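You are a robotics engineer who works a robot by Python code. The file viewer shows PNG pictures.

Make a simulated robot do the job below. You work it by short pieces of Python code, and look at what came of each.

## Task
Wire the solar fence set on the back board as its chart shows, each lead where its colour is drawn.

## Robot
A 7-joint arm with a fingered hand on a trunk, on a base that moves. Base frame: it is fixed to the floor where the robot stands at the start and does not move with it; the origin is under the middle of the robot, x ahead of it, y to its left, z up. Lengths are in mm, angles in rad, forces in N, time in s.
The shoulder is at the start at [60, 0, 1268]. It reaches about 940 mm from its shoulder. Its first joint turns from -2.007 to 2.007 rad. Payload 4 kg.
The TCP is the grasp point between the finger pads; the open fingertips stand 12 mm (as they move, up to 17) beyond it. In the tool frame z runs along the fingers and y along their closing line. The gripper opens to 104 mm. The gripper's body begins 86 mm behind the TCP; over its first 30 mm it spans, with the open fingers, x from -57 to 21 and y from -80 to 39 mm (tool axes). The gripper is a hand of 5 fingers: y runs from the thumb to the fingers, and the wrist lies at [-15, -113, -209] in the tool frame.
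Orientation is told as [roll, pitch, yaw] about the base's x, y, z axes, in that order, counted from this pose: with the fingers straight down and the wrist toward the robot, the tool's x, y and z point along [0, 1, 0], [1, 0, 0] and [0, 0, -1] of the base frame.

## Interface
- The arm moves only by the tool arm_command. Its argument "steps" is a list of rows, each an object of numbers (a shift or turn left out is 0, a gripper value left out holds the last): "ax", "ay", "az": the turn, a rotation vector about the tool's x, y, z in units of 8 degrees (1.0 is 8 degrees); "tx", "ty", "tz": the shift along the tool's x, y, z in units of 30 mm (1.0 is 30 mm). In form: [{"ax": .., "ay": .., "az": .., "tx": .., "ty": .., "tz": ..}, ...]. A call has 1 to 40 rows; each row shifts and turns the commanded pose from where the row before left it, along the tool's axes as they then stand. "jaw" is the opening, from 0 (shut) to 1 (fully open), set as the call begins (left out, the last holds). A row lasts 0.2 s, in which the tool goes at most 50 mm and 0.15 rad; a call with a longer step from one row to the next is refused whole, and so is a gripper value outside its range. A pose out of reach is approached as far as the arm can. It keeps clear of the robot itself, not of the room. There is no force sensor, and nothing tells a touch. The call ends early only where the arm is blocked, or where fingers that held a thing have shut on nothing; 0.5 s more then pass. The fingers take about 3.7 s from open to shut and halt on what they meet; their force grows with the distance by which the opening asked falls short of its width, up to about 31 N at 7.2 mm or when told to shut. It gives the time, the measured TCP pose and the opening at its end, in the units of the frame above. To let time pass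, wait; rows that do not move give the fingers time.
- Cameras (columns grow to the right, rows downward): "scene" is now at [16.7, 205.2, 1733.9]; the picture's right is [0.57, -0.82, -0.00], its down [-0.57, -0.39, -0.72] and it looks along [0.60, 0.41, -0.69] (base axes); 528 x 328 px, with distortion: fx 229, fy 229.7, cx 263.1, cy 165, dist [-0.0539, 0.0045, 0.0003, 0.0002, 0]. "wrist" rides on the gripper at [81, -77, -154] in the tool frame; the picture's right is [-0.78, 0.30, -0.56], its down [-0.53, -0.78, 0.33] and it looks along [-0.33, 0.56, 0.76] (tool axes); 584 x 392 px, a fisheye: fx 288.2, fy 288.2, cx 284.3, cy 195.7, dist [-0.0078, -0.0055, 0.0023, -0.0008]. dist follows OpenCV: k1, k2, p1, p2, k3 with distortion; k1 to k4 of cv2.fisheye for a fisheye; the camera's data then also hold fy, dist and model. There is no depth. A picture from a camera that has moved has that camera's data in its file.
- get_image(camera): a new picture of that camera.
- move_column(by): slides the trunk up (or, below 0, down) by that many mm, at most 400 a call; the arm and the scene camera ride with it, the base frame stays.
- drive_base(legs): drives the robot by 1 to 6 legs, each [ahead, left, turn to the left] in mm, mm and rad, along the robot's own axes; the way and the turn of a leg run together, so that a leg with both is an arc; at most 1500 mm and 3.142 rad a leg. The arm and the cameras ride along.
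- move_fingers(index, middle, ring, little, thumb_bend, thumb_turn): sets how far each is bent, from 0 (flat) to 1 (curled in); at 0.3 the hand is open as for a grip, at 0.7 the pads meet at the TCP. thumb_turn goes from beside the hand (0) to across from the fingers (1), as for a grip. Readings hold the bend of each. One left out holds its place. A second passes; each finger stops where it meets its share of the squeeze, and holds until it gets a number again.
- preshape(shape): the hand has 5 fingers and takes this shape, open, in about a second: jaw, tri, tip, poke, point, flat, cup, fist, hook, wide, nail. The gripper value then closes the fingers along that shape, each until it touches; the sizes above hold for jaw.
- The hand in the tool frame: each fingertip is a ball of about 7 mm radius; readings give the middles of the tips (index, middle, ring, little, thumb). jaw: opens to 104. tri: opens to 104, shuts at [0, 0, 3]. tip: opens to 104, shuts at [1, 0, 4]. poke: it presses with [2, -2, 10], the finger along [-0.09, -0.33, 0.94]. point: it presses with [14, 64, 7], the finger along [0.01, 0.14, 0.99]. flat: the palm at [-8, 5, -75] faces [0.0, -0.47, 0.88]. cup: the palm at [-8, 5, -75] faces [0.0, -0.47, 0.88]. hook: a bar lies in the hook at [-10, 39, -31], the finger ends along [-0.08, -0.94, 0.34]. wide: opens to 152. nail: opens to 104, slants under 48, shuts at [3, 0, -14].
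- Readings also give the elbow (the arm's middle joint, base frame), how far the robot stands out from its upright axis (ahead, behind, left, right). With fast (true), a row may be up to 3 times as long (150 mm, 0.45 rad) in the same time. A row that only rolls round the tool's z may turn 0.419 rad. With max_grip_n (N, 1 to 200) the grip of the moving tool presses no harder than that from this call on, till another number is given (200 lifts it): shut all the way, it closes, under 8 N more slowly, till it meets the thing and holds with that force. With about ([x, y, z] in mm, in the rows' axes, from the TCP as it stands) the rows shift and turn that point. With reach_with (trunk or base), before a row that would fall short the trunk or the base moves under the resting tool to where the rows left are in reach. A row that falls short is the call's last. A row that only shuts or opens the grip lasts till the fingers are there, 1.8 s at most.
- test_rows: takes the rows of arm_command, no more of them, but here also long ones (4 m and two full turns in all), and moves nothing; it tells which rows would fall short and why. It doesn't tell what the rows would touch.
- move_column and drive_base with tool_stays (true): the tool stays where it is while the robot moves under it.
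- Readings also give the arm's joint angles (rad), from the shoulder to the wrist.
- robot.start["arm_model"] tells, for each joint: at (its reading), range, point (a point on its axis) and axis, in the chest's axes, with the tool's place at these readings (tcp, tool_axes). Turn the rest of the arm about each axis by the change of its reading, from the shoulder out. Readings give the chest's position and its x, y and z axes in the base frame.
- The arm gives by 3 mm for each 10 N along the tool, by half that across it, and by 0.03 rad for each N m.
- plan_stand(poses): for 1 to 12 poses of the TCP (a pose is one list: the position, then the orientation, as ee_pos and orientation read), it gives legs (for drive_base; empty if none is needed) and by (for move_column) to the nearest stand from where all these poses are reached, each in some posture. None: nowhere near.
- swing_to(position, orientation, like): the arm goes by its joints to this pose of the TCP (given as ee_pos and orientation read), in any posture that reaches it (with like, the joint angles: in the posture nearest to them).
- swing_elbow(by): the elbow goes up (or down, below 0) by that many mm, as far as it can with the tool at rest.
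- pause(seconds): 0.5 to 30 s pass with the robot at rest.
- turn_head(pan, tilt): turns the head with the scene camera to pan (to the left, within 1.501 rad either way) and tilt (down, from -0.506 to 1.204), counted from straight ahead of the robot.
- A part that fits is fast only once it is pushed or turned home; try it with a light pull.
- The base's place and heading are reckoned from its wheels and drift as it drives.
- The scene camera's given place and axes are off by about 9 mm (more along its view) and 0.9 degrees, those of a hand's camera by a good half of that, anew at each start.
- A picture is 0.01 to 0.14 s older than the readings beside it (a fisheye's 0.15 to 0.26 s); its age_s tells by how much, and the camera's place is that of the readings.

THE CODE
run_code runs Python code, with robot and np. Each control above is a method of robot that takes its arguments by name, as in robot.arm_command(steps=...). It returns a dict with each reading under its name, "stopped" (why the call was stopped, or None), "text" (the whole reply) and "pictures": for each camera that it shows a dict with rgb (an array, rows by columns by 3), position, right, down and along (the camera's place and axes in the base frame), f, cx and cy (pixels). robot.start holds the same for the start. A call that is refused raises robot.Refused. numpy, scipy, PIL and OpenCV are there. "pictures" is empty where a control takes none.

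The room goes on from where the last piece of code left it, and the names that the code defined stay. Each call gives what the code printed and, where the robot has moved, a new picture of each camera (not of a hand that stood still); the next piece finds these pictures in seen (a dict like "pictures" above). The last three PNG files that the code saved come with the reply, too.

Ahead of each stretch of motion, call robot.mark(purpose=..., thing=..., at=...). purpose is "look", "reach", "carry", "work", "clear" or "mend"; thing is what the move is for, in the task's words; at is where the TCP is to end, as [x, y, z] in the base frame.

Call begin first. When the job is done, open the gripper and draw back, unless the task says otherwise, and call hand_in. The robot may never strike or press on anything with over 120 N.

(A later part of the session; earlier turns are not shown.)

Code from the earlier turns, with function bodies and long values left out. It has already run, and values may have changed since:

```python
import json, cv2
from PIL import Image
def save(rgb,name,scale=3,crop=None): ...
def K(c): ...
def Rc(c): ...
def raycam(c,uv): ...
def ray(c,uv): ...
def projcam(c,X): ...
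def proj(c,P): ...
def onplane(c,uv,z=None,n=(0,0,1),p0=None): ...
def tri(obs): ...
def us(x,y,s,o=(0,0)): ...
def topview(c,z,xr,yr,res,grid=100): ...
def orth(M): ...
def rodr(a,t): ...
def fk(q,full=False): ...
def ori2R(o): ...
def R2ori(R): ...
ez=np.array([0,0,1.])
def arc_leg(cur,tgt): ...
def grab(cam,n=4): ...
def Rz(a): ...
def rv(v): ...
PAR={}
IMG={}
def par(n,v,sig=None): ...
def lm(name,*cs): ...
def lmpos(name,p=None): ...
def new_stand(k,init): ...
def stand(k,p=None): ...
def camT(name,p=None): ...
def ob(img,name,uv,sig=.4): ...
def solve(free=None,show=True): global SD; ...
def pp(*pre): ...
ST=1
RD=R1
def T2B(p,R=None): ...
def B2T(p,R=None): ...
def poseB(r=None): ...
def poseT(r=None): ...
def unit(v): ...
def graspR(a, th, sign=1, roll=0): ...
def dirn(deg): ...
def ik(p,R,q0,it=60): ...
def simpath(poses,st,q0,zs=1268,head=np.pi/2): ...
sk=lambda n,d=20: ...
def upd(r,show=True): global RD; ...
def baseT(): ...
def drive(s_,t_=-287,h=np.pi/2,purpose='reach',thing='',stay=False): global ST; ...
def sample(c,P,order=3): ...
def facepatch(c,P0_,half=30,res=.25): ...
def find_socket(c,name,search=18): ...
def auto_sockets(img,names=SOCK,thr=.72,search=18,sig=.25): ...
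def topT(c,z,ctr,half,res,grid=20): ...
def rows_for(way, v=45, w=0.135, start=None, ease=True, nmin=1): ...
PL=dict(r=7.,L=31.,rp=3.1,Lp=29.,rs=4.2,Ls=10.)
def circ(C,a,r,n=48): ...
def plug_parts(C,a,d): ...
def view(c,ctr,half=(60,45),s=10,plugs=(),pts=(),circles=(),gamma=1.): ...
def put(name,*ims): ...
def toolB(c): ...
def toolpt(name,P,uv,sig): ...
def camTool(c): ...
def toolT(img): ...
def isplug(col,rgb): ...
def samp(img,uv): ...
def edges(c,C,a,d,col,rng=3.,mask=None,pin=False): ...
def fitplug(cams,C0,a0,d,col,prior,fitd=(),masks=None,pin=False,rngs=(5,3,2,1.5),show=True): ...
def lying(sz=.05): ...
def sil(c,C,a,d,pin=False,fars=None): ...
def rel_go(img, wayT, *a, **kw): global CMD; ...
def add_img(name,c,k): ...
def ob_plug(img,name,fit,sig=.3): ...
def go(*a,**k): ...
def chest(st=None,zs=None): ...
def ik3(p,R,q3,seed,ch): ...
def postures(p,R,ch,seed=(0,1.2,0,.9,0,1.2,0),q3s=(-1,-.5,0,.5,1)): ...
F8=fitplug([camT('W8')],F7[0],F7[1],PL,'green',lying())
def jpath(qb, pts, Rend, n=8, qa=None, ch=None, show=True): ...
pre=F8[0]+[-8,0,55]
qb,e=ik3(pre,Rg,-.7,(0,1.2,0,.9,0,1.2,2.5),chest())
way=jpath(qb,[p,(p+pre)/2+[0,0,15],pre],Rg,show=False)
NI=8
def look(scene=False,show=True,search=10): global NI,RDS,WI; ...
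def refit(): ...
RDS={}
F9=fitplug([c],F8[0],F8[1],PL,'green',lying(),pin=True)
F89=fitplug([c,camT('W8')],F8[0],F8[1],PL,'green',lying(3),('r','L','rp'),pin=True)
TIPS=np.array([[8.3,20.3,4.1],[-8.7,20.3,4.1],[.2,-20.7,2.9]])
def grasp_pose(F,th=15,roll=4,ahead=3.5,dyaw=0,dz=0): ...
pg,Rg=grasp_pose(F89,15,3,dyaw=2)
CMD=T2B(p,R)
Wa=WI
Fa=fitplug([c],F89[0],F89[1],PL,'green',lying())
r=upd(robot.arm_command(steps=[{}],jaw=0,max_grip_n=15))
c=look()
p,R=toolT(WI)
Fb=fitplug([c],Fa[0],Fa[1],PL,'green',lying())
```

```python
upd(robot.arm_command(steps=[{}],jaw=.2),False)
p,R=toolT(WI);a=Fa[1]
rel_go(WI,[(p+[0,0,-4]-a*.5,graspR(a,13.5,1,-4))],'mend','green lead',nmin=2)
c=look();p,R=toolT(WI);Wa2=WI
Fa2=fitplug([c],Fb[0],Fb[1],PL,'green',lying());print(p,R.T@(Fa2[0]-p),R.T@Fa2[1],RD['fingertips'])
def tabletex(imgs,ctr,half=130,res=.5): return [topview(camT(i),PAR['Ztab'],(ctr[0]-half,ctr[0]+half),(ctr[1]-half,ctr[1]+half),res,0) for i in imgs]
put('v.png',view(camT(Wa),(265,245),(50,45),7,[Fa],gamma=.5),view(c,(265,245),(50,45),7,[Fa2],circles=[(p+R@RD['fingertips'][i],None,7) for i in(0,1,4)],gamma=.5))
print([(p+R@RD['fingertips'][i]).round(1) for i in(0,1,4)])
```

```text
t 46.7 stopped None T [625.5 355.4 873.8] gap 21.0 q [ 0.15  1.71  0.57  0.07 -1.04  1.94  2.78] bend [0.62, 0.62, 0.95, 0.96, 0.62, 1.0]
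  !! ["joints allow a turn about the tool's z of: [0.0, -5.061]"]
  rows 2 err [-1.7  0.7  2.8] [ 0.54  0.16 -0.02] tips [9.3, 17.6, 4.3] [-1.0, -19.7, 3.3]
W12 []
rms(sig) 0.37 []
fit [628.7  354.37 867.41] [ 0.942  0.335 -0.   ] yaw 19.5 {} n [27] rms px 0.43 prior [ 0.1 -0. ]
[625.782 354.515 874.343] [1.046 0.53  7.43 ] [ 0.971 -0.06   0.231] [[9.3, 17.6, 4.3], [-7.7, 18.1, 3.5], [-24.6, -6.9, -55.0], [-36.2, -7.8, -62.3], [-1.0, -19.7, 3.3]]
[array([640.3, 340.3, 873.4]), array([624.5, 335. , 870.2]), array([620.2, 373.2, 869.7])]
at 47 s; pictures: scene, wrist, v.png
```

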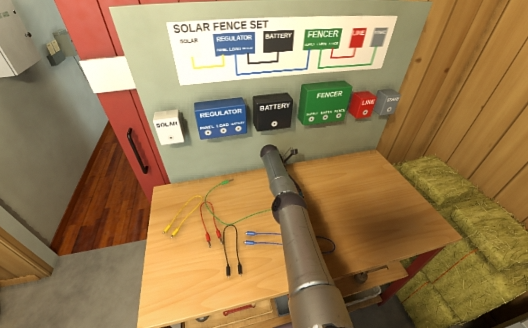

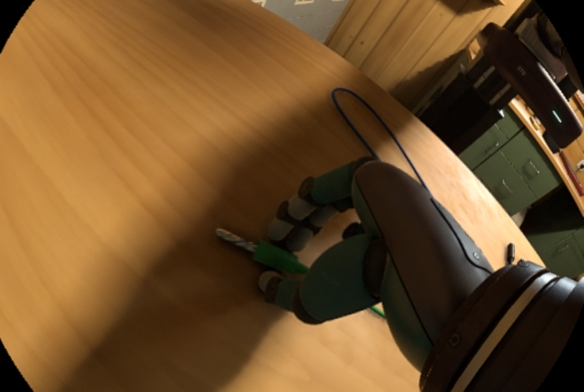

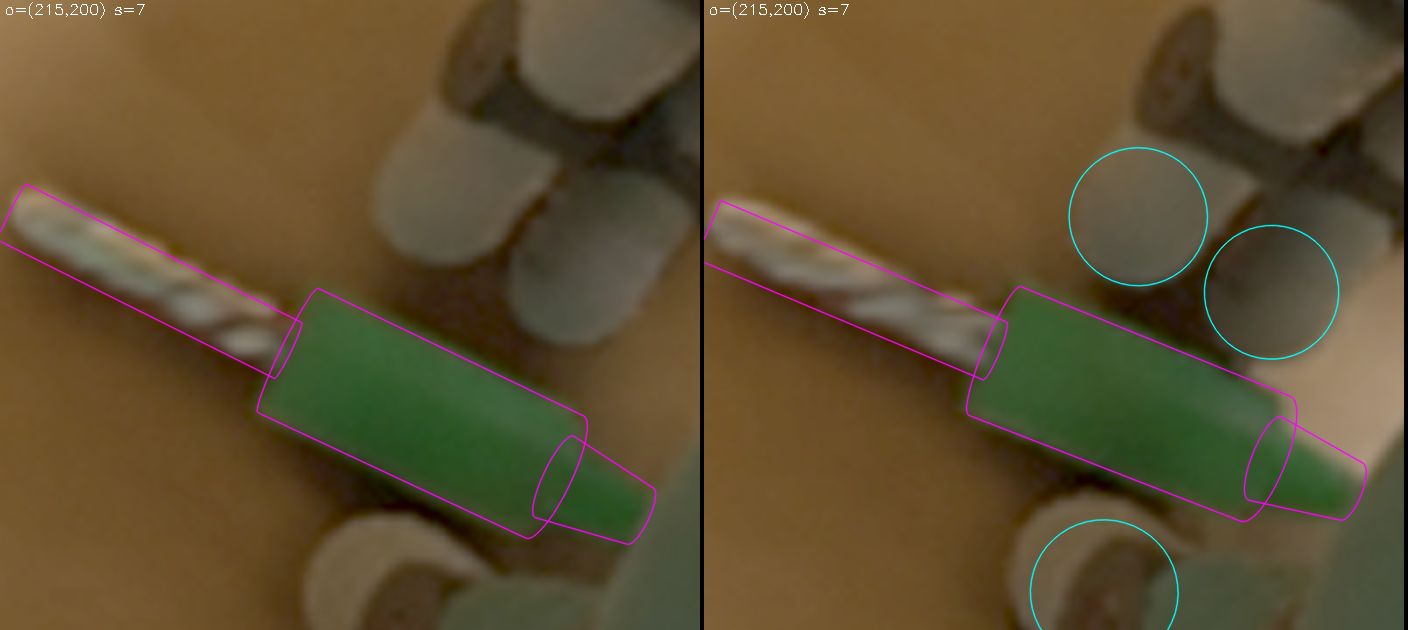

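```python
go([(B2T(CMD[0])+[0,0,3.5],B2T(*CMD)[1])],'mend','green lead')
r=upd(robot.arm_command(steps=[{}],jaw=0,max_grip_n=15));print(r['fingertips'])
c=look();p,R=toolT(WI);Wb=WI
Fb=fitplug([c],Fa2[0],Fa2[1],PL,'green',lying(),pin=True);print(p,R.T@(Fb[0]-p),R.T@Fb[1])
pc_,Rc_=B2T(*CMD)
go([(pc_+[0,0,14],Rc_),(pc_+[10,-3,40],Rz(.15)@Rc_)],'carry','green lead',v=10)
c=look();p,R=toolT(WI);print(RD['fingertips'])
put('v.png',view(camT(Wb),(260,245),(50,45),7,[Fb],gamma=.5),view(c,(260,245),(50,45),7,circles=[(p+R@RD['fingertips'][i],None,7) for i in(0,1,4)],gamma=.5))
```

```text
t 47.3 stopped None T [625.9 355.7 874. ] gap 20.9 q [ 0.14  1.72  0.56  0.06 -1.04  1.95  2.77] bend [0.62, 0.62, 0.95, 0.96, 0.62, 1.0]
  !! ["joints allow a turn about the tool's z of: [0.0, -5.061]"]
  rows 1 err [-1.2  0.9 -0.5] [ 0.41  0.19 -0.03] tips [9.3, 17.6, 4.3] [-1.0, -19.7, 3.3]
t 48.8 stopped None T [627.4 355.2 873.5] gap 8.1 q [ 0.15  1.72  0.56  0.06 -1.04  1.95  2.78] bend [0.67, 0.66, 0.99, 1.0, 0.67, 1.0]
  !! ["joints allow a turn about the tool's z of: [0.0, -5.061]"]
[[9.2, 11.4, 4.0], [-9.0, 11.9, 4.4], [-25.5, -6.9, -60.5], [-35.8, -8.0, -66.9], [-0.4, -11.4, 2.5]]
W13 []
rms(sig) 0.37 []
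fit [629.57 355.04 867.4 ] [ 0.961  0.276 -0.001] yaw 16.0 {} n [23] rms px 0.59 prior [-0.1 -0.2]
[627.308 354.985 873.567] [0.682 0.19  6.528] [0.972 0.002 0.235]
t 50.5 stopped None T [635.9 351.5 912.6] gap 7.8 q [ 0.27  1.48  0.61  0.53 -1.1   1.83  2.83] bend [0.67, 0.66, 1.0, 1.0, 0.68, 1.0]
  !! ["joints allow a turn about the tool's z of: [0.349, -5.061]"]
  rows 6 err [-1.3 -0.2 -1.9] [-0.04 -0.07 -0.08] tips [9.2, 11.4, 4.0] [-0.4, -11.4, 2.5]
W14 []
rms(sig) 0.37 []
[[9.2, 11.4, 4.0], [-9.0, 11.9, 4.4], [-24.5, -4.0, -65.2], [-36.6, -5.9, -71.3], [-0.4, -11.4, 2.5]]
at 50 s; pictures: scene, wrist, v.png
```

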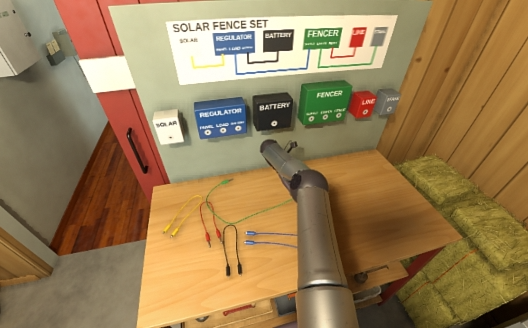

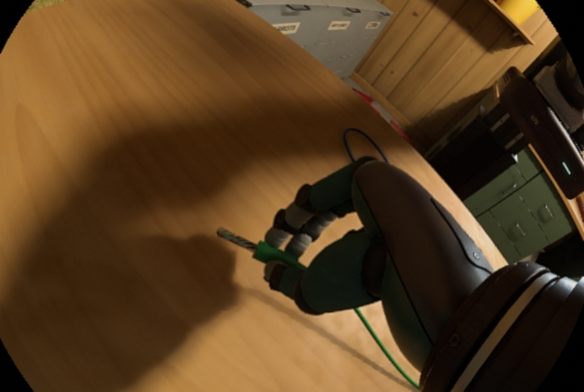

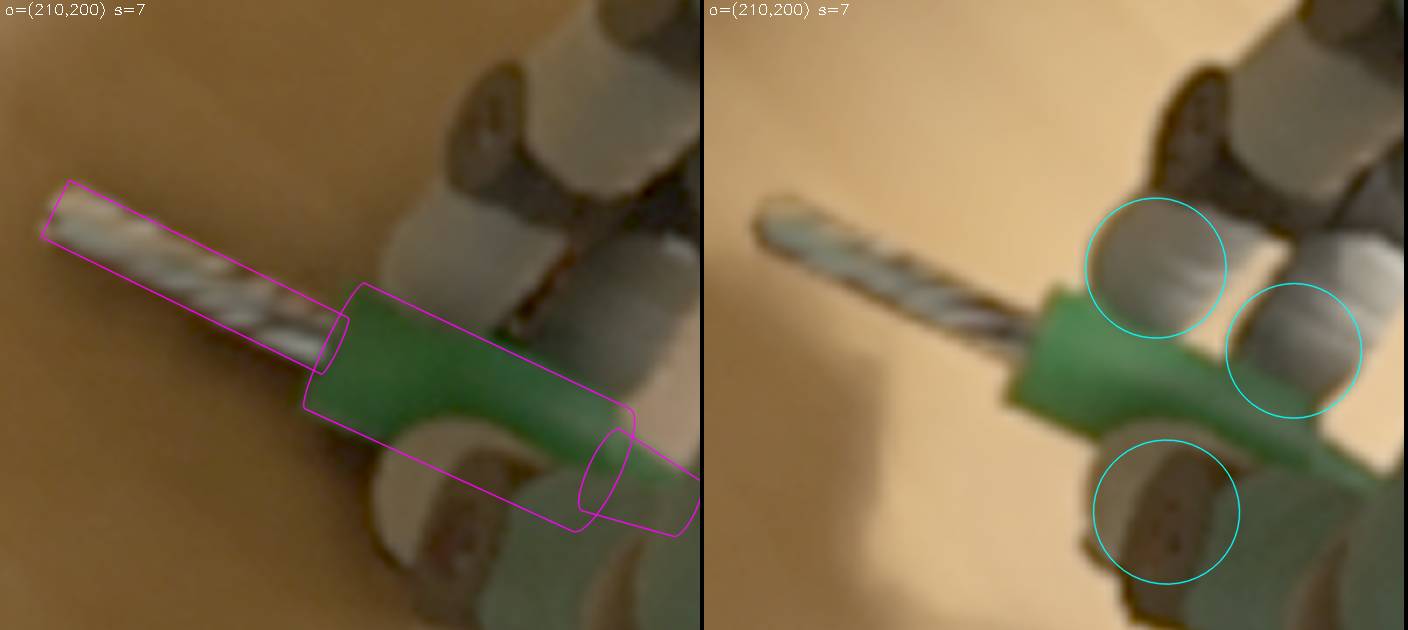

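```python
W14n=WI
def column(by,purpose,thing,stay=False):
    global CMD
    robot.mark(purpose=purpose,thing=thing,at=[float(v) for v in poseB()[0]+[0,0,0 if stay else by]])
    r=upd(robot.move_column(by=by,**({'tool_stays':True} if stay else {})));CMD=None
    if r['stopped']: raise RuntimeError(r['stopped'])
column(85,'carry','green lead')
go([(np.array([625,335,1140]),graspR(dirn(75),14,1,-8))],'carry','green lead',v=30,w=.11)
c=look(True)
put('v.png',view(camT(W14n),(260,245),(50,45),7,gamma=.6),view(c,(260,245),(50,45),7,gamma=.6))
```

```text
t 51.9 stopped None T [635.7 351.2 996.8] gap 7.8 q [ 0.28  1.48  0.62  0.53 -1.12  1.83  2.84] bend [0.67, 0.66, 1.0, 1.0, 0.68, 1.0]
t 54.5 stopped None T [ 626.1  335.5 1139.9] gap 8.4 q [ 0.47  0.89  0.67  1.4  -1.37  1.41  2.48] bend [0.68, 0.67, 1.0, 1.0, 0.68, 1.0]
  !! ["joints allow a turn about the tool's z of: [1.047, -6.283]"]
  rows 10 err [ 1.1  0.5 -0.1] [ 0.31  0.13 -0.32] tips [8.0, 10.2, 4.3] [-1.2, -11.4, 3.1]
W15 ['SUPPLY 0.97 (-4.1,1.0)', 'EARTH 0.96 (-5.4,1.2)', 'FENCE 0.96 (-7.2,1.3)']
S15 ['SOLAR 0.92 (-0.1,0.0)', 'PANEL 0.95 (-0.4,0.3)', 'LOAD 0.94 (-0.6,-0.3)', 'RBAT 0.94 (-0.4,0.1)']
rms(sig) 0.36 []
at 55 s; pictures: scene, wrist, v.png
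```

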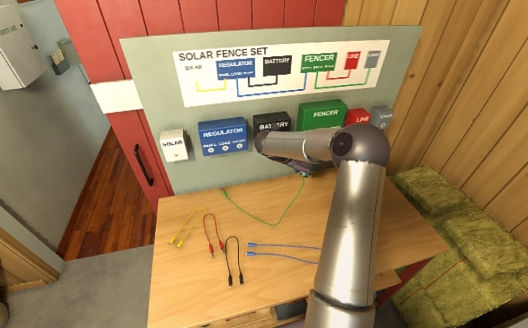

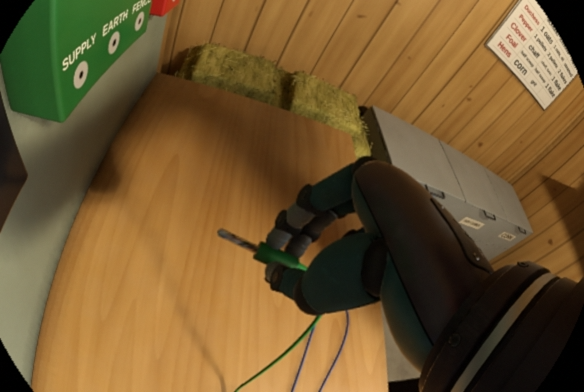

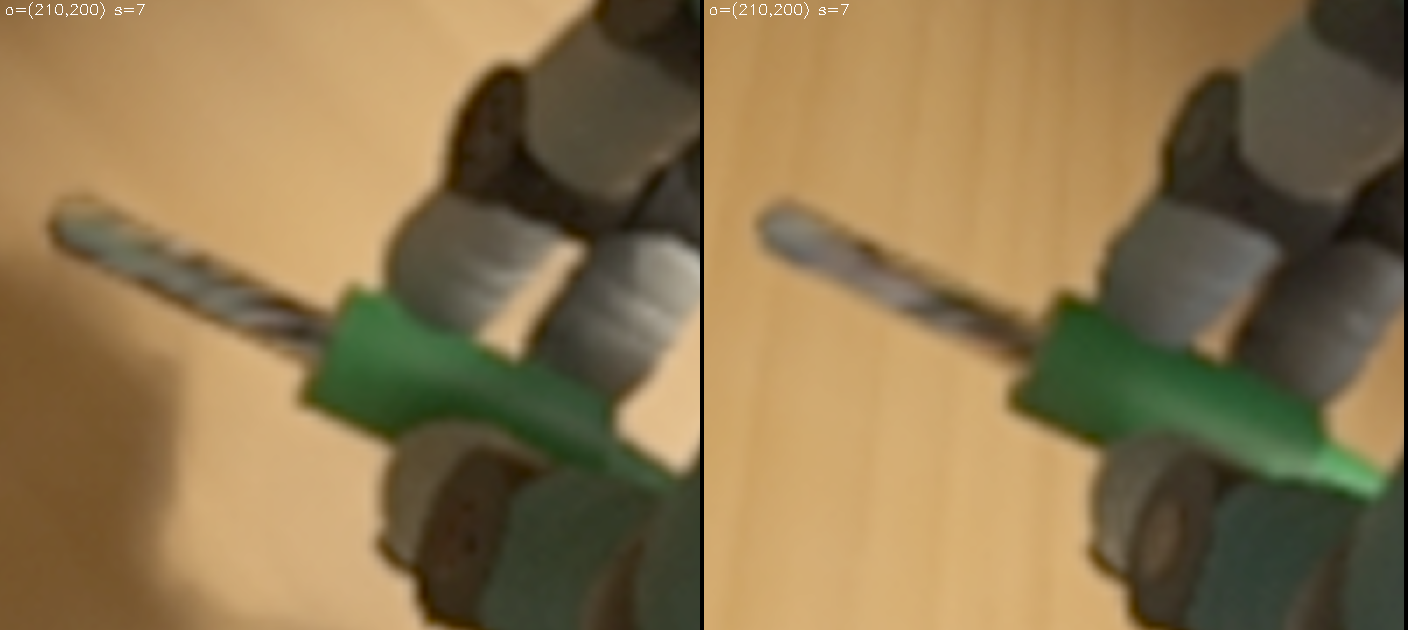

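```python
solve();pp('Z','Tf','wrist')
drive(955,-288,purpose='carry',thing='green lead');CMD=None
c=look(True,search=25);print(baseT())
put('v.png',view(camT('W15'),(260,245),(50,45),7,gamma=.6),view(c,(260,245),(50,45),7,gamma=.6))
```

```text
rms(sig) 0.37 []
{'wrist.p0': ((1.3), (0.5)), 'wrist.r0': ((0.0074), (0.002)), 'wrist.p1': ((-6.0), (0.7)), 'wrist.r1': ((-0.004), (0.0014)), 'wrist.p2': ((-5.2), (1.4)), 'wrist.r2': ((-0.0098), (0.0016)), 'Ztab': ((860.2), (0.9)), 'Zsock': ((1160.3), (1.2)), 'Tface': ((529.5), (1.5))}
t 57.6 stopped None T [1142.4  336.6 1139.6] gap 6.6 q [ 0.48  0.88  0.67  1.4  -1.37  1.41  2.48] bend [0.69, 0.67, 1.0, 1.0, 0.68, 1.0]
base [ 959.932 -282.355    1.569]
W16 []
S16 ['SOLAR 0.85 (10.3,4.7)', 'PANEL 0.95 (8.6,3.6)', 'LOAD 0.92 (7.7,3.1)', 'RBAT 0.92 (6.9,2.2)', 'BAT 0.95 (6.3,1.9)', 'SUPPLY 0.95 (5.5,0.4)', 'EARTH 0.95 (5.4,-0.0)', 'FENCE 0.93 (5.6,-0.7)']
rms(sig) 0.36 []
[ 961.867 -280.32     1.578]
at 58 s; pictures: scene, wrist, v.png
```

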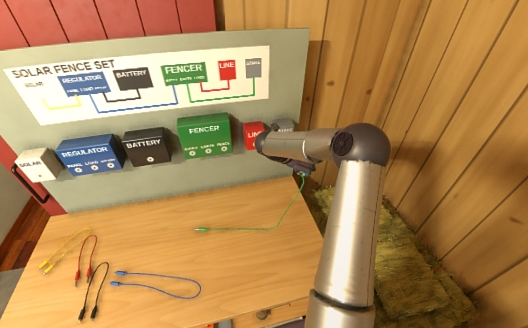

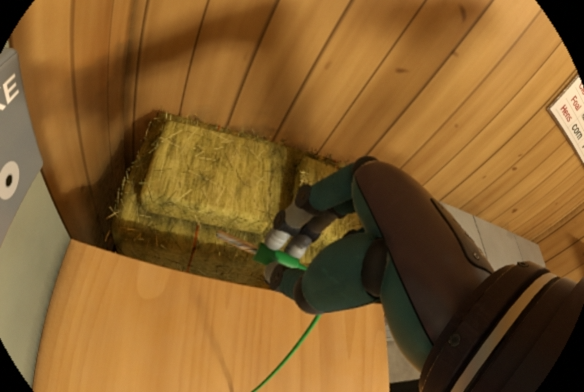

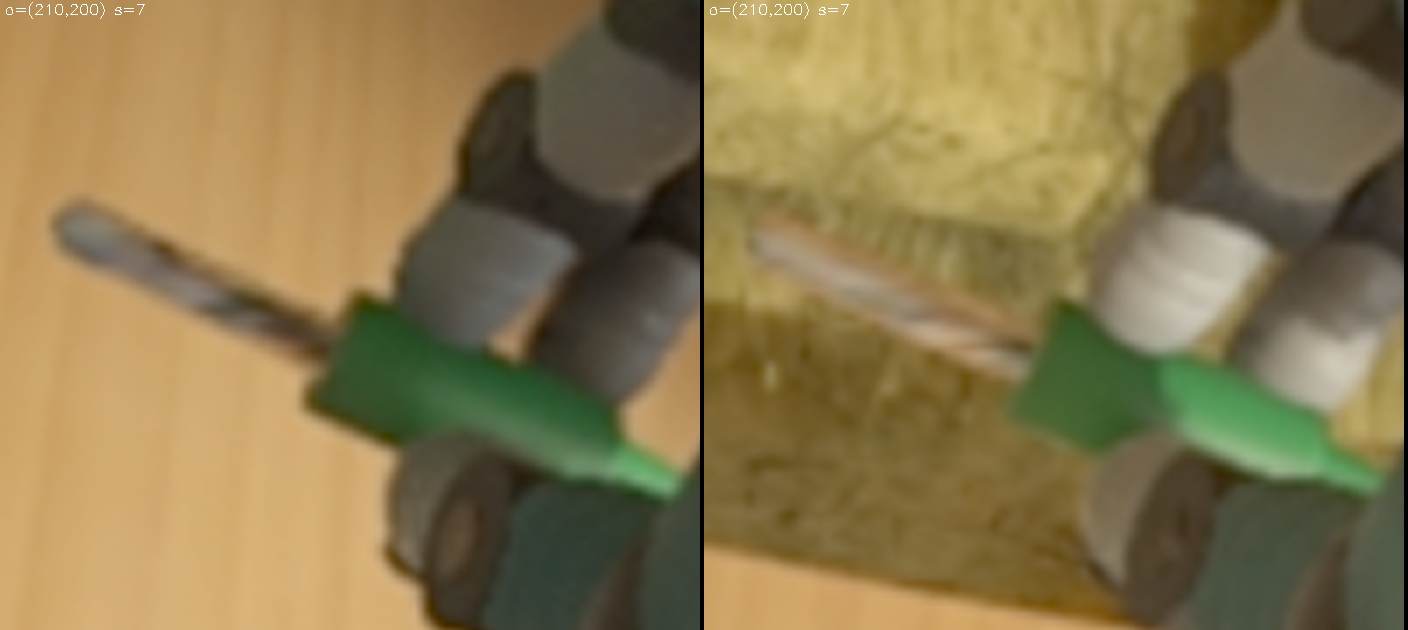

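```python
def strip(rgb,ctr=(262,251),ang=25,half=(55,16),s=13,gamma=.6):
    ca,sa=np.cos(np.radians(ang)),np.sin(np.radians(ang))
    X,Y=np.meshgrid(np.arange(-half[0],half[0],1/s),np.arange(-half[1],half[1],1/s))
    src=(255*(np.asarray(rgb)/255.)**gamma).astype(np.float32)
    return np.clip(cv2.remap(src,(ctr[0]+ca*X-sa*Y).astype(np.float32),(ctr[1]+sa*X+ca*Y).astype(np.float32),cv2.INTER_LANCZOS4),0,255).astype(np.uint8)
Image.fromarray(np.vstack([strip(IMG[n][0]['rgb'],half=(55,13),s=12) for n in('W13','W14','W15','W16')])).save('v.png')
C13=np.array([.68,.19,6.5]);a13=unit([.972,0,.235])
for n in('W13','W14','W15','W16'):
    fitplug([camTool(IMG[n][0])],C13,a13,PL,'green',lambda C,a:np.r_[(C-C13)/[2,2,1],(a-a13)/.15],rngs=(4,2,1.5))
cS=camT('S16');p,R=poseT()
put('s.png',view(cS,proj(cS,p),(30,25),14,gamma=.7),view(cS,proj(cS,p),(20,25),14,[(p+R@C13,R@a13,PL)],gamma=.7))
```

```text
fit [1.72 0.9  7.05] [0.929 0.005 0.369] yaw 0.3 {} n [9] rms px 0.20 prior [ 0.5  0.4  0.6 -0.3  0.   0.9]
fit [1.76 0.71 7.71] [0.936 0.062 0.345] yaw 3.8 {} n [18] rms px 0.46 prior [ 0.5  0.3  1.2 -0.2  0.4  0.7]
fit [0.7  0.63 8.19] [0.935 0.059 0.35 ] yaw 3.6 {} n [20] rms px 0.41 prior [ 0.   0.2  1.7 -0.2  0.4  0.8]
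fit [0.22 0.37 8.37] [0.932 0.041 0.36 ] yaw 2.5 {} n [22] rms px 0.46 prior [-0.2  0.1  1.9 -0.3  0.3  0.8]
at 58 s; pictures: v.png, s.png
```

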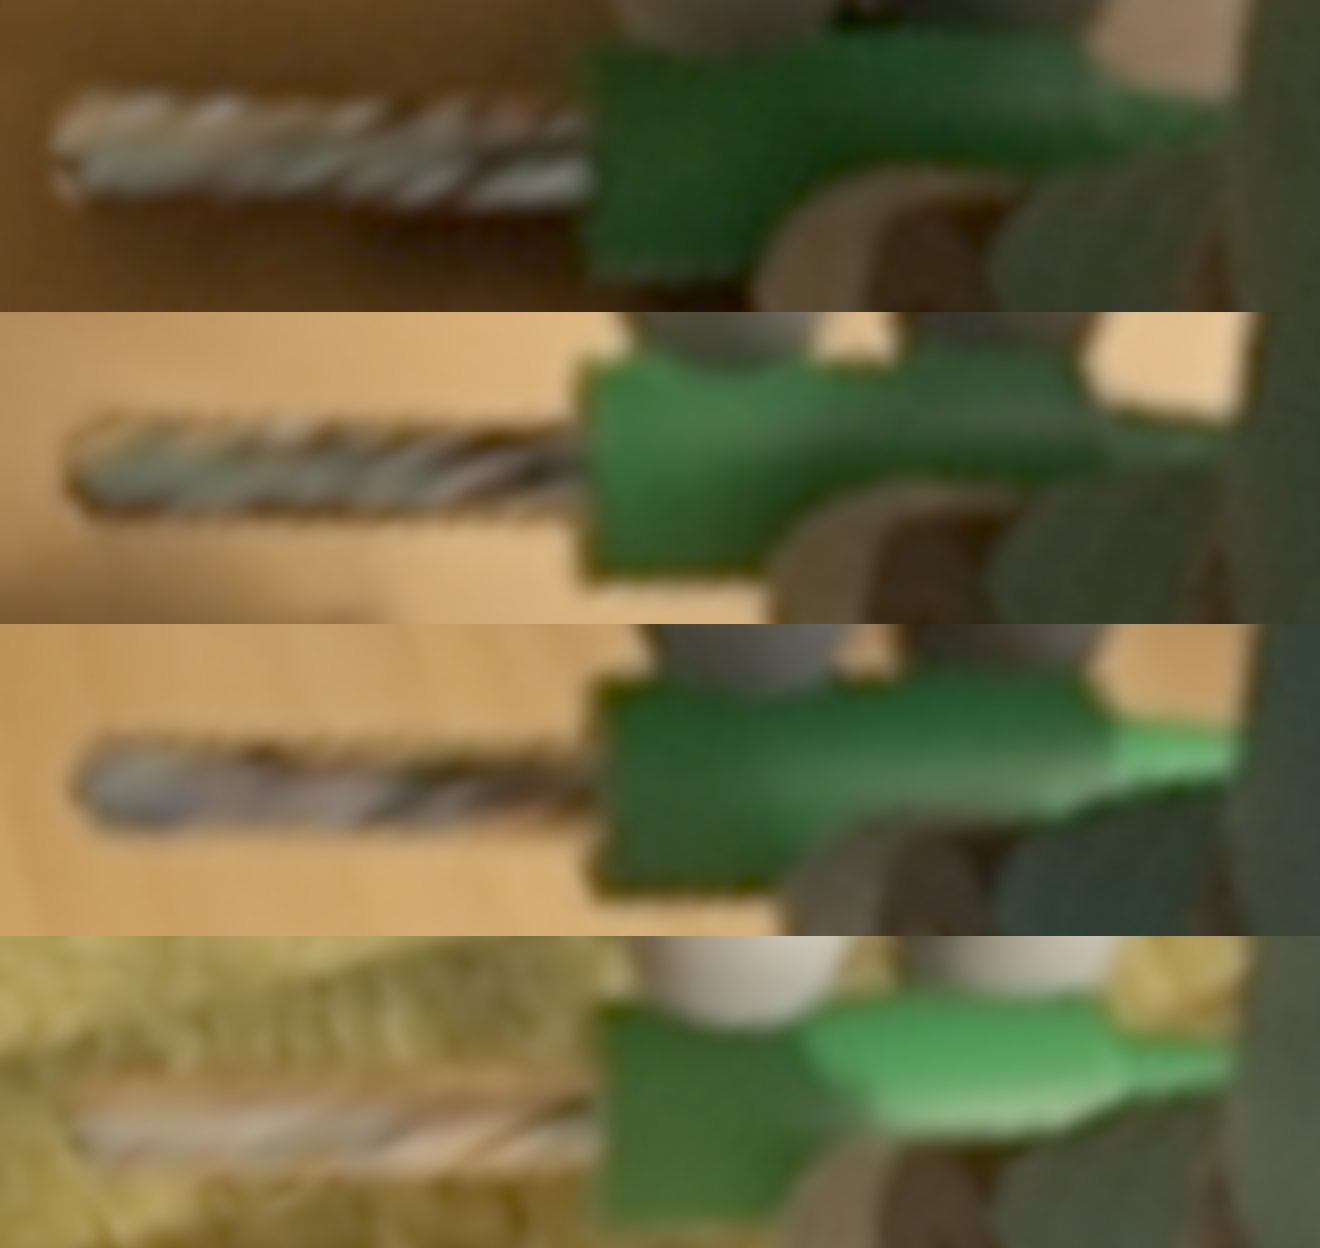

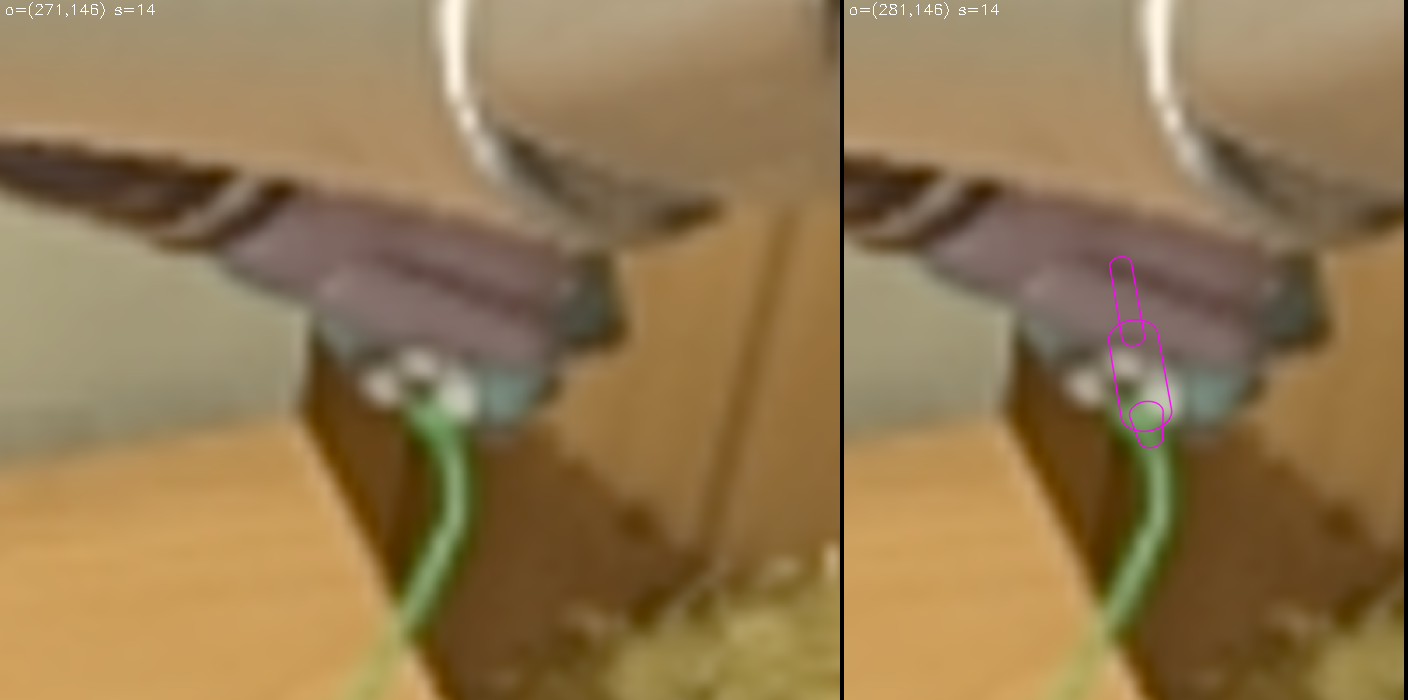

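```python
def align(a_tool,roll=0,aT=(0,1,0)):
    # tool orientation that points the held pin along aT, rolled about it (deg)
    a=unit(a_tool);y=unit(np.array([0,1,0])-a*a[1]);M=np.array([a,y,np.cross(a,y)]).T
    A=unit(aT);Y=rv(A*np.radians(roll))@unit(np.cross(A,ez));N=np.array([A,Y,np.cross(A,Y)]).T
    return N@M.T
def at_socket(name,H,gap,roll=0,off=(0,0)):
    C,a,d=H;R=align(a,roll);tip=C+a*(d['L']/2+d['Lp'])
    return lmpos(name)+[off[0],-gap,off[1]]-R@tip,R
ob('W16','STAKE',(9.3,180.3),.7);solve();print(lmpos('STAKE'),baseT())
PL.update(Lp=30.)
H=(np.array([-.3,-.4,6.4]),unit([.96,-.01,.28]),PL)
ROLL=-5
go([at_socket('STAKE',H,40,ROLL),at_socket('STAKE',H,-36,ROLL)],'carry','green lead',test=True)
print(ik3(*at_socket('STAKE',H,-33,ROLL),.6,RD['joint angles'],chest()))
go([at_socket('STAKE',H,40,ROLL)],'carry','green lead',v=25,w=.08)
c=look();p,R=toolT(WI)
put('v.png',view(c,(190,200),(140,110),5,[(p+R@H[0],R@H[1],PL)],circles=[(lmpos('STAKE'),[0,1,0],12)],gamma=.8))
Image.fromarray(np.vstack([strip(IMG[n][0]['rgb'],half=(55,13),s=12) for n in('W15',WI)])).save('v2.png')
```

```text
rms(sig) 0.36 []
[1128.263  529.562 1160.252] [ 961.81  -280.926    1.578]
6 every row is in reach
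fingertips at the last pose, as now bent (base frame): [[1617.0, 415.0, 1167.0], [1618.0, 398.0, 1162.0], [1593.0, 366.0, 1222.0], [1590.0, 353.0, 1224.0], [1596.0, 408.0, 1163.0]]
(array([ 0.225,  1.21 ,  0.6  ,  0.576, -1.346,  1.327,  1.912]), np.float64(4.210210804994749e-07))
t 59.4 stopped None T [1129.7  443.2 1165.9] gap 6.6 q [ 0.42  1.    0.7   1.09 -1.42  1.29  2.16] bend [0.69, 0.67, 1.0, 1.0, 0.68, 1.0]
  !! ["joints allow a turn about the tool's z of: [0.873, -1.396]"]
  rows 6 err [ 1.6  0.1 -0.6] [0.14 0.24 0.04] tips [9.5, 9.0, 4.1] [-1.2, -11.4, 3.1]
W17 ['LINE 0.83 (2.2,-1.6)', 'STAKE 0.84 (1.7,-0.1)']
rms(sig) 0.36 []
at 59 s; pictures: scene, wrist, v.png, v2.png
```

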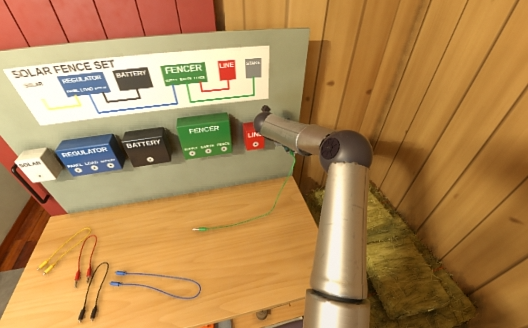

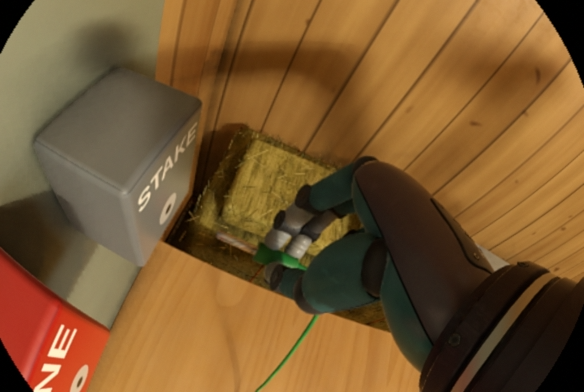

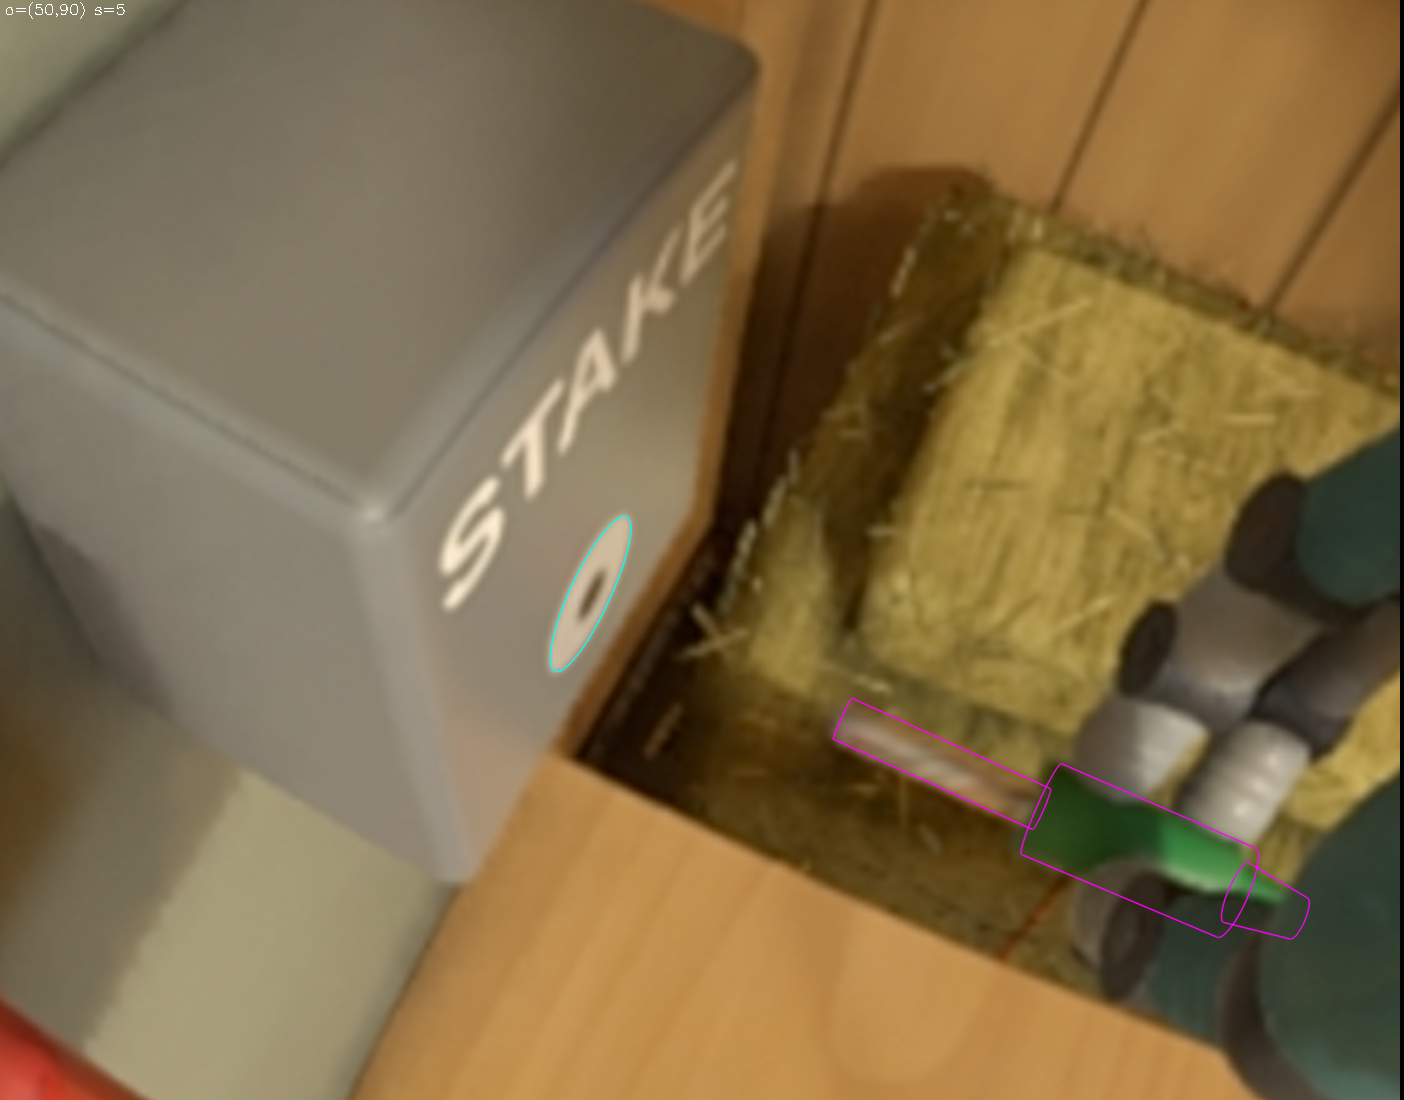

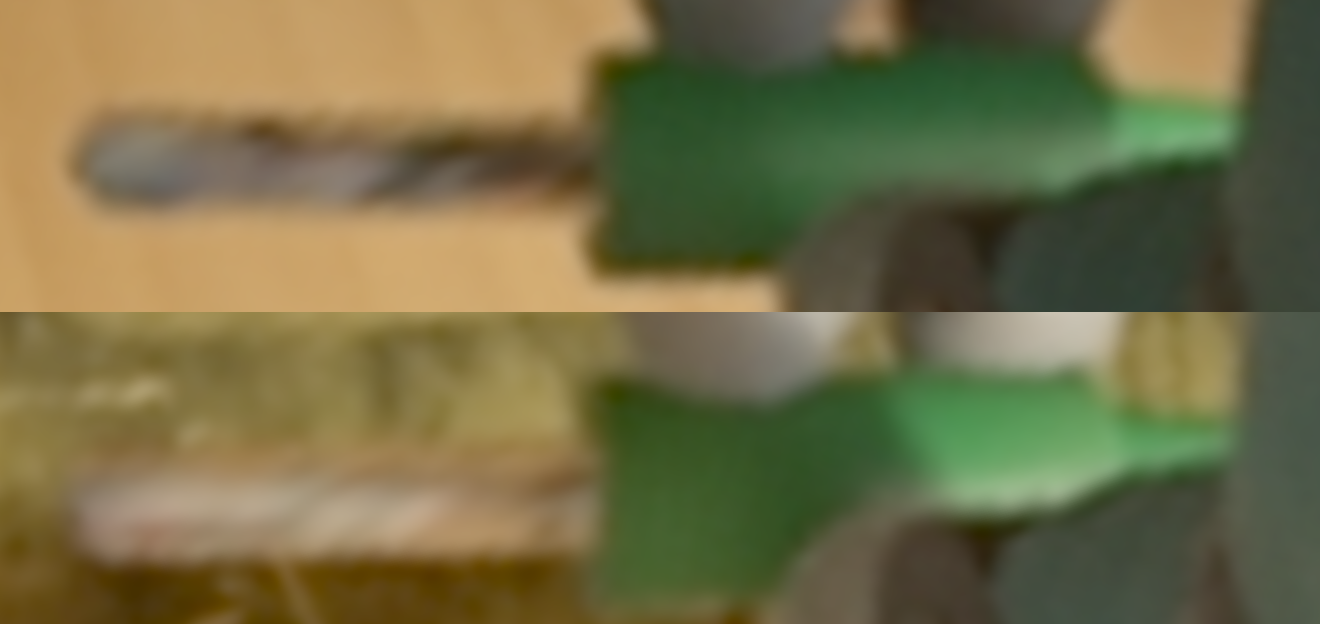

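```python
def unstrip(x,y,ctr=(262,251),ang=25,half=(55,13),s=12):
    ca,sa=np.cos(np.radians(ang)),np.sin(np.radians(ang));X=x/s-half[0];Y=y/s-half[1]
    return np.array([ctr[0]+ca*X-sa*Y,ctr[1]+sa*X+ca*Y])
def inhand(uv1,uv2,uvf,z0,pitch,d):
    # axis through two picture points; front face at uvf; axis height z0 at x=0; pitch (deg) of the axis in the tool's x-z plane
    c=camT('TC');o=c['position'];n=unit(np.cross(ray(c,uv1),ray(c,uv2)));th=np.radians(pitch)
    a=np.array([np.cos(th),0,np.sin(th)]);a[1]=-(n@a)/n[1];a=unit(a)
    P=np.array([0,0,z0],float);P[1]=-(n@(P-o))/n[1]
    l,_=np.linalg.lstsq(np.array([a,-ray(c,uvf)]).T,o-P,rcond=None)[0]
    C=P+a*(l-d['L']/2);print('in hand',C.round(2),a.round(3),'tip',(C+a*(d['L']/2+d['Lp'])).round(2));return C,a,d
def tip_state(name,H,img=None):
    p,R=toolT(img or WI);C,a,d=H;t=p+R@(C+a*(d['L']/2+d['Lp']))-lmpos(name);print('tip-socket',t.round(2),'axis',(R@a).round(3));return t
inhand(unstrip(130,147),unstrip(560,155),unstrip(588,155),6.3,13.6,PL)
for pt in(14,18,22): H=inhand(unstrip(130,197),unstrip(1050,173),unstrip(597,185),6.0,pt,PL);tip_state('STAKE',H)
H=inhand(unstrip(130,197),unstrip(1050,173),unstrip(597,185),6.0,18,PL)
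rel_go(WI,[at_socket('STAKE',H,6,ROLL)],'carry','green lead',v=14)
c=look(search=4);p,R=toolT(WI);tip_state('STAKE',H)
put('v.png',view(c,(235,235),(70,45),9,[(p+R@H[0],R@H[1],PL)],circles=[(lmpos('STAKE'),[0,1,0],12)],gamma=.8))
Image.fromarray(np.vstack([strip(IMG[n][0]['rgb'],half=(65,18),s=12) for n in('W17',WI)])).save('v2.png')
```

```text
in hand [1.33 0.67 6.62] [0.972 0.001 0.235] tip [45.07  0.7  17.2 ]
in hand [ 1.02 -1.02  6.25] [ 0.97  -0.032  0.242] tip [44.66 -2.48 17.13]
tip-socket [ -2.92 -38.65   3.49] axis [-0.024  0.999  0.039]
in hand [ 0.87 -0.99  6.28] [ 0.951 -0.005  0.309] tip [43.67 -1.2  20.19]
tip-socket [ -1.37 -38.75   0.4 ] axis [ 0.009  1.    -0.028]
in hand [ 0.82 -0.96  6.33] [0.927 0.023 0.375] tip [42.53  0.08 23.18]
tip-socket [  0.17 -39.01  -2.68] axis [ 0.043  0.995 -0.095]
in hand [ 0.87 -0.99  6.28] [ 0.951 -0.005  0.309] tip [43.67 -1.2  20.19]
t 60.7 stopped None T [1129.2  475.7 1163.8] gap 6.5 q [ 0.36  1.07  0.68  0.94 -1.43  1.28  2.11] bend [0.68, 0.67, 1.0, 1.0, 0.68, 1.0]
  !! ["joints allow a turn about the tool's z of: [0.524, -1.396]"]
  rows 4 err [ 0.4 -0.1 -2.2] [-0.03 -0.16 -0.16] tips [8.4, 10.3, 3.7] [-1.2, -11.4, 3.1]
W18 []
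rms(sig) 0.36 []
tip-socket [-0.25 -5.66 -1.42] axis [ 0.002  1.    -0.001]
at 61 s; pictures: scene, wrist, v.png, v2.png
```

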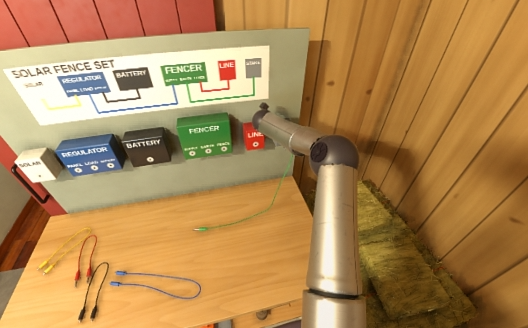

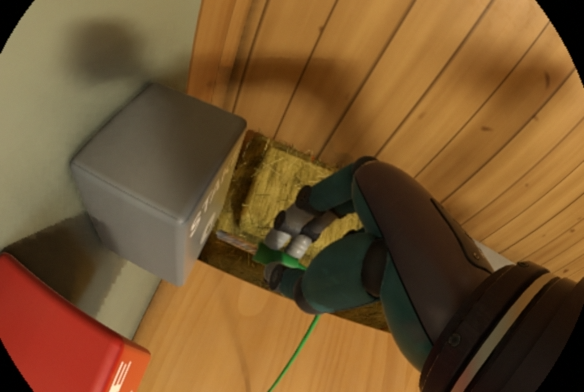

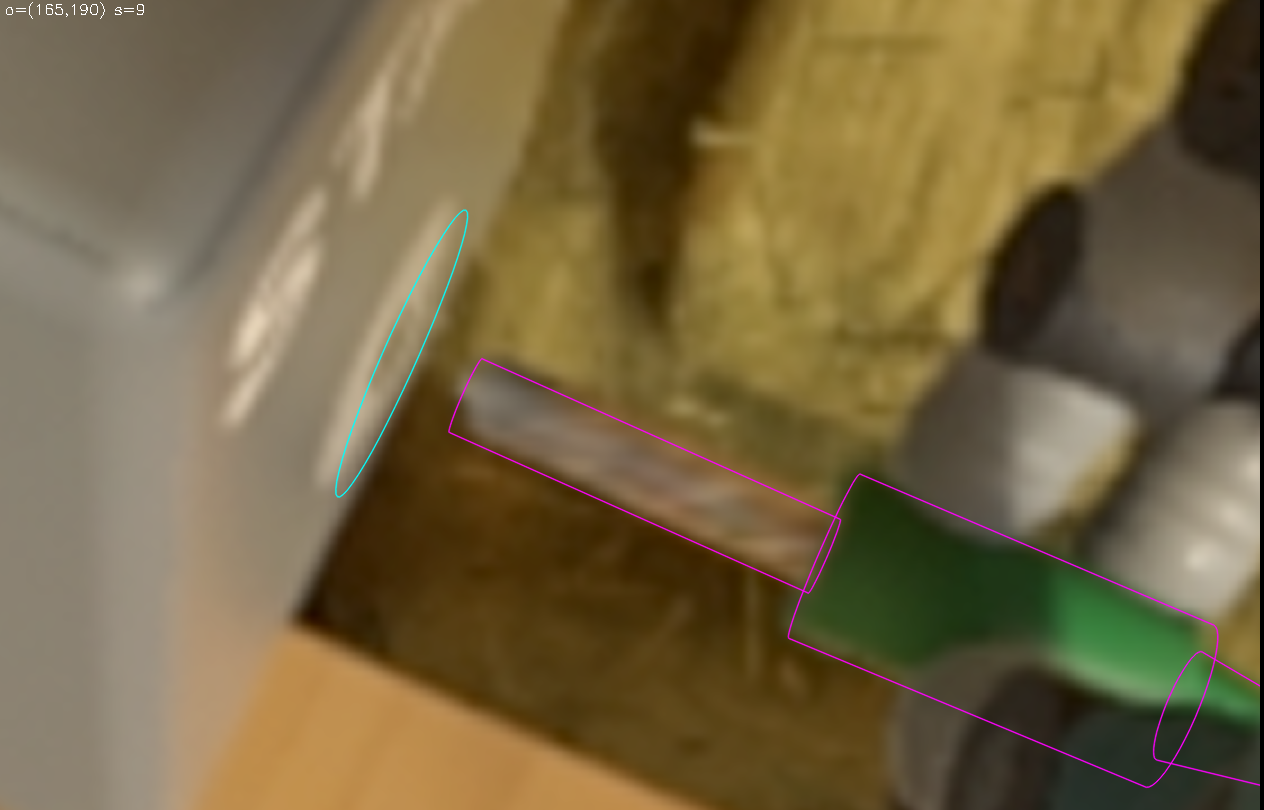

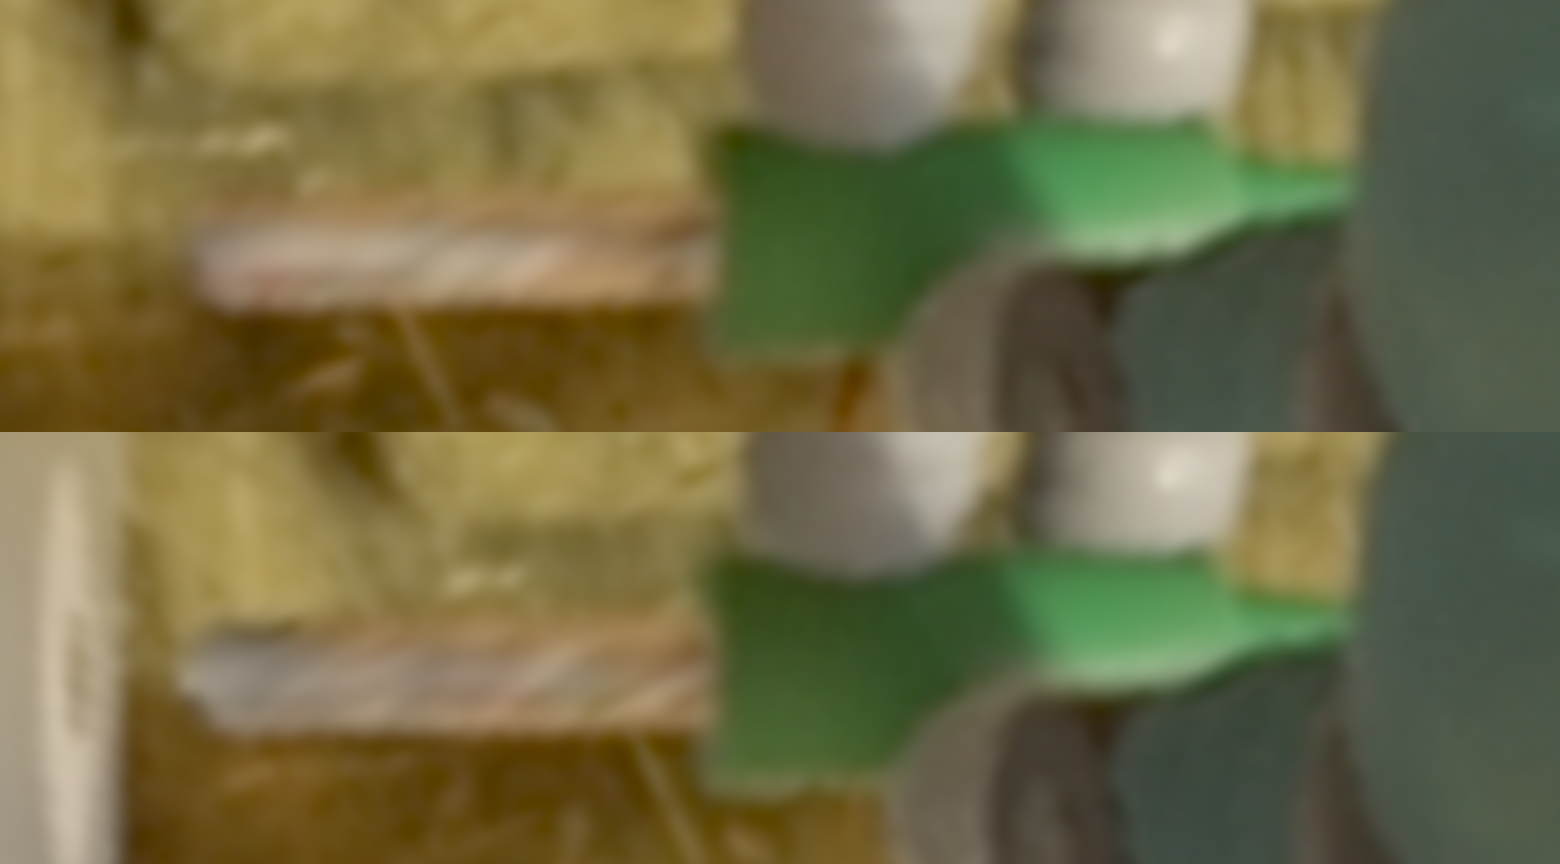

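```python
def nudge(d,purpose,thing,v=6,dR=None,**kw):
    global CMD
    p,R=B2T(*CMD) if CMD is not None else poseT()
    return go([(p+np.array(d,float),R if dR is None else dR@R)],purpose,thing,v=v,**kw)
def strips(names,half=(65,18),s=10,gamma=.6,name='v2.png'):
    Image.fromarray(np.vstack([strip(IMG[n][0]['rgb'],half=half,s=s,gamma=gamma) for n in names])).save(name)
def snap():
    global NI,WI
    NI+=1;WI=f'W{NI}';add_img(WI,grab('wrist'),ST);RDS[NI]=dict(RD);return camT(WI)
nudge([.2,11,.3],'work','green lead')
snap();tip_state('STAKE',H);strips(['W18',WI])
```

```text
t 61.8 stopped None T [1128.6  487.5 1166. ] gap 6.5 q [ 0.34  1.1   0.67  0.87 -1.43  1.28  2.08] bend [0.68, 0.67, 1.0, 1.0, 0.68, 1.0]
  !! ["joints allow a turn about the tool's z of: [0.524, -1.396]"]
  rows 3 err [-0.3  0.7 -0.3] [-0.03 -0.16 -0.16] tips [8.4, 10.3, 3.7] [-1.2, -11.4, 3.1]
tip-socket [0.62 5.03 0.54] axis [0.002 1.    0.001]
at 62 s; pictures: scene, wrist, v2.png
```

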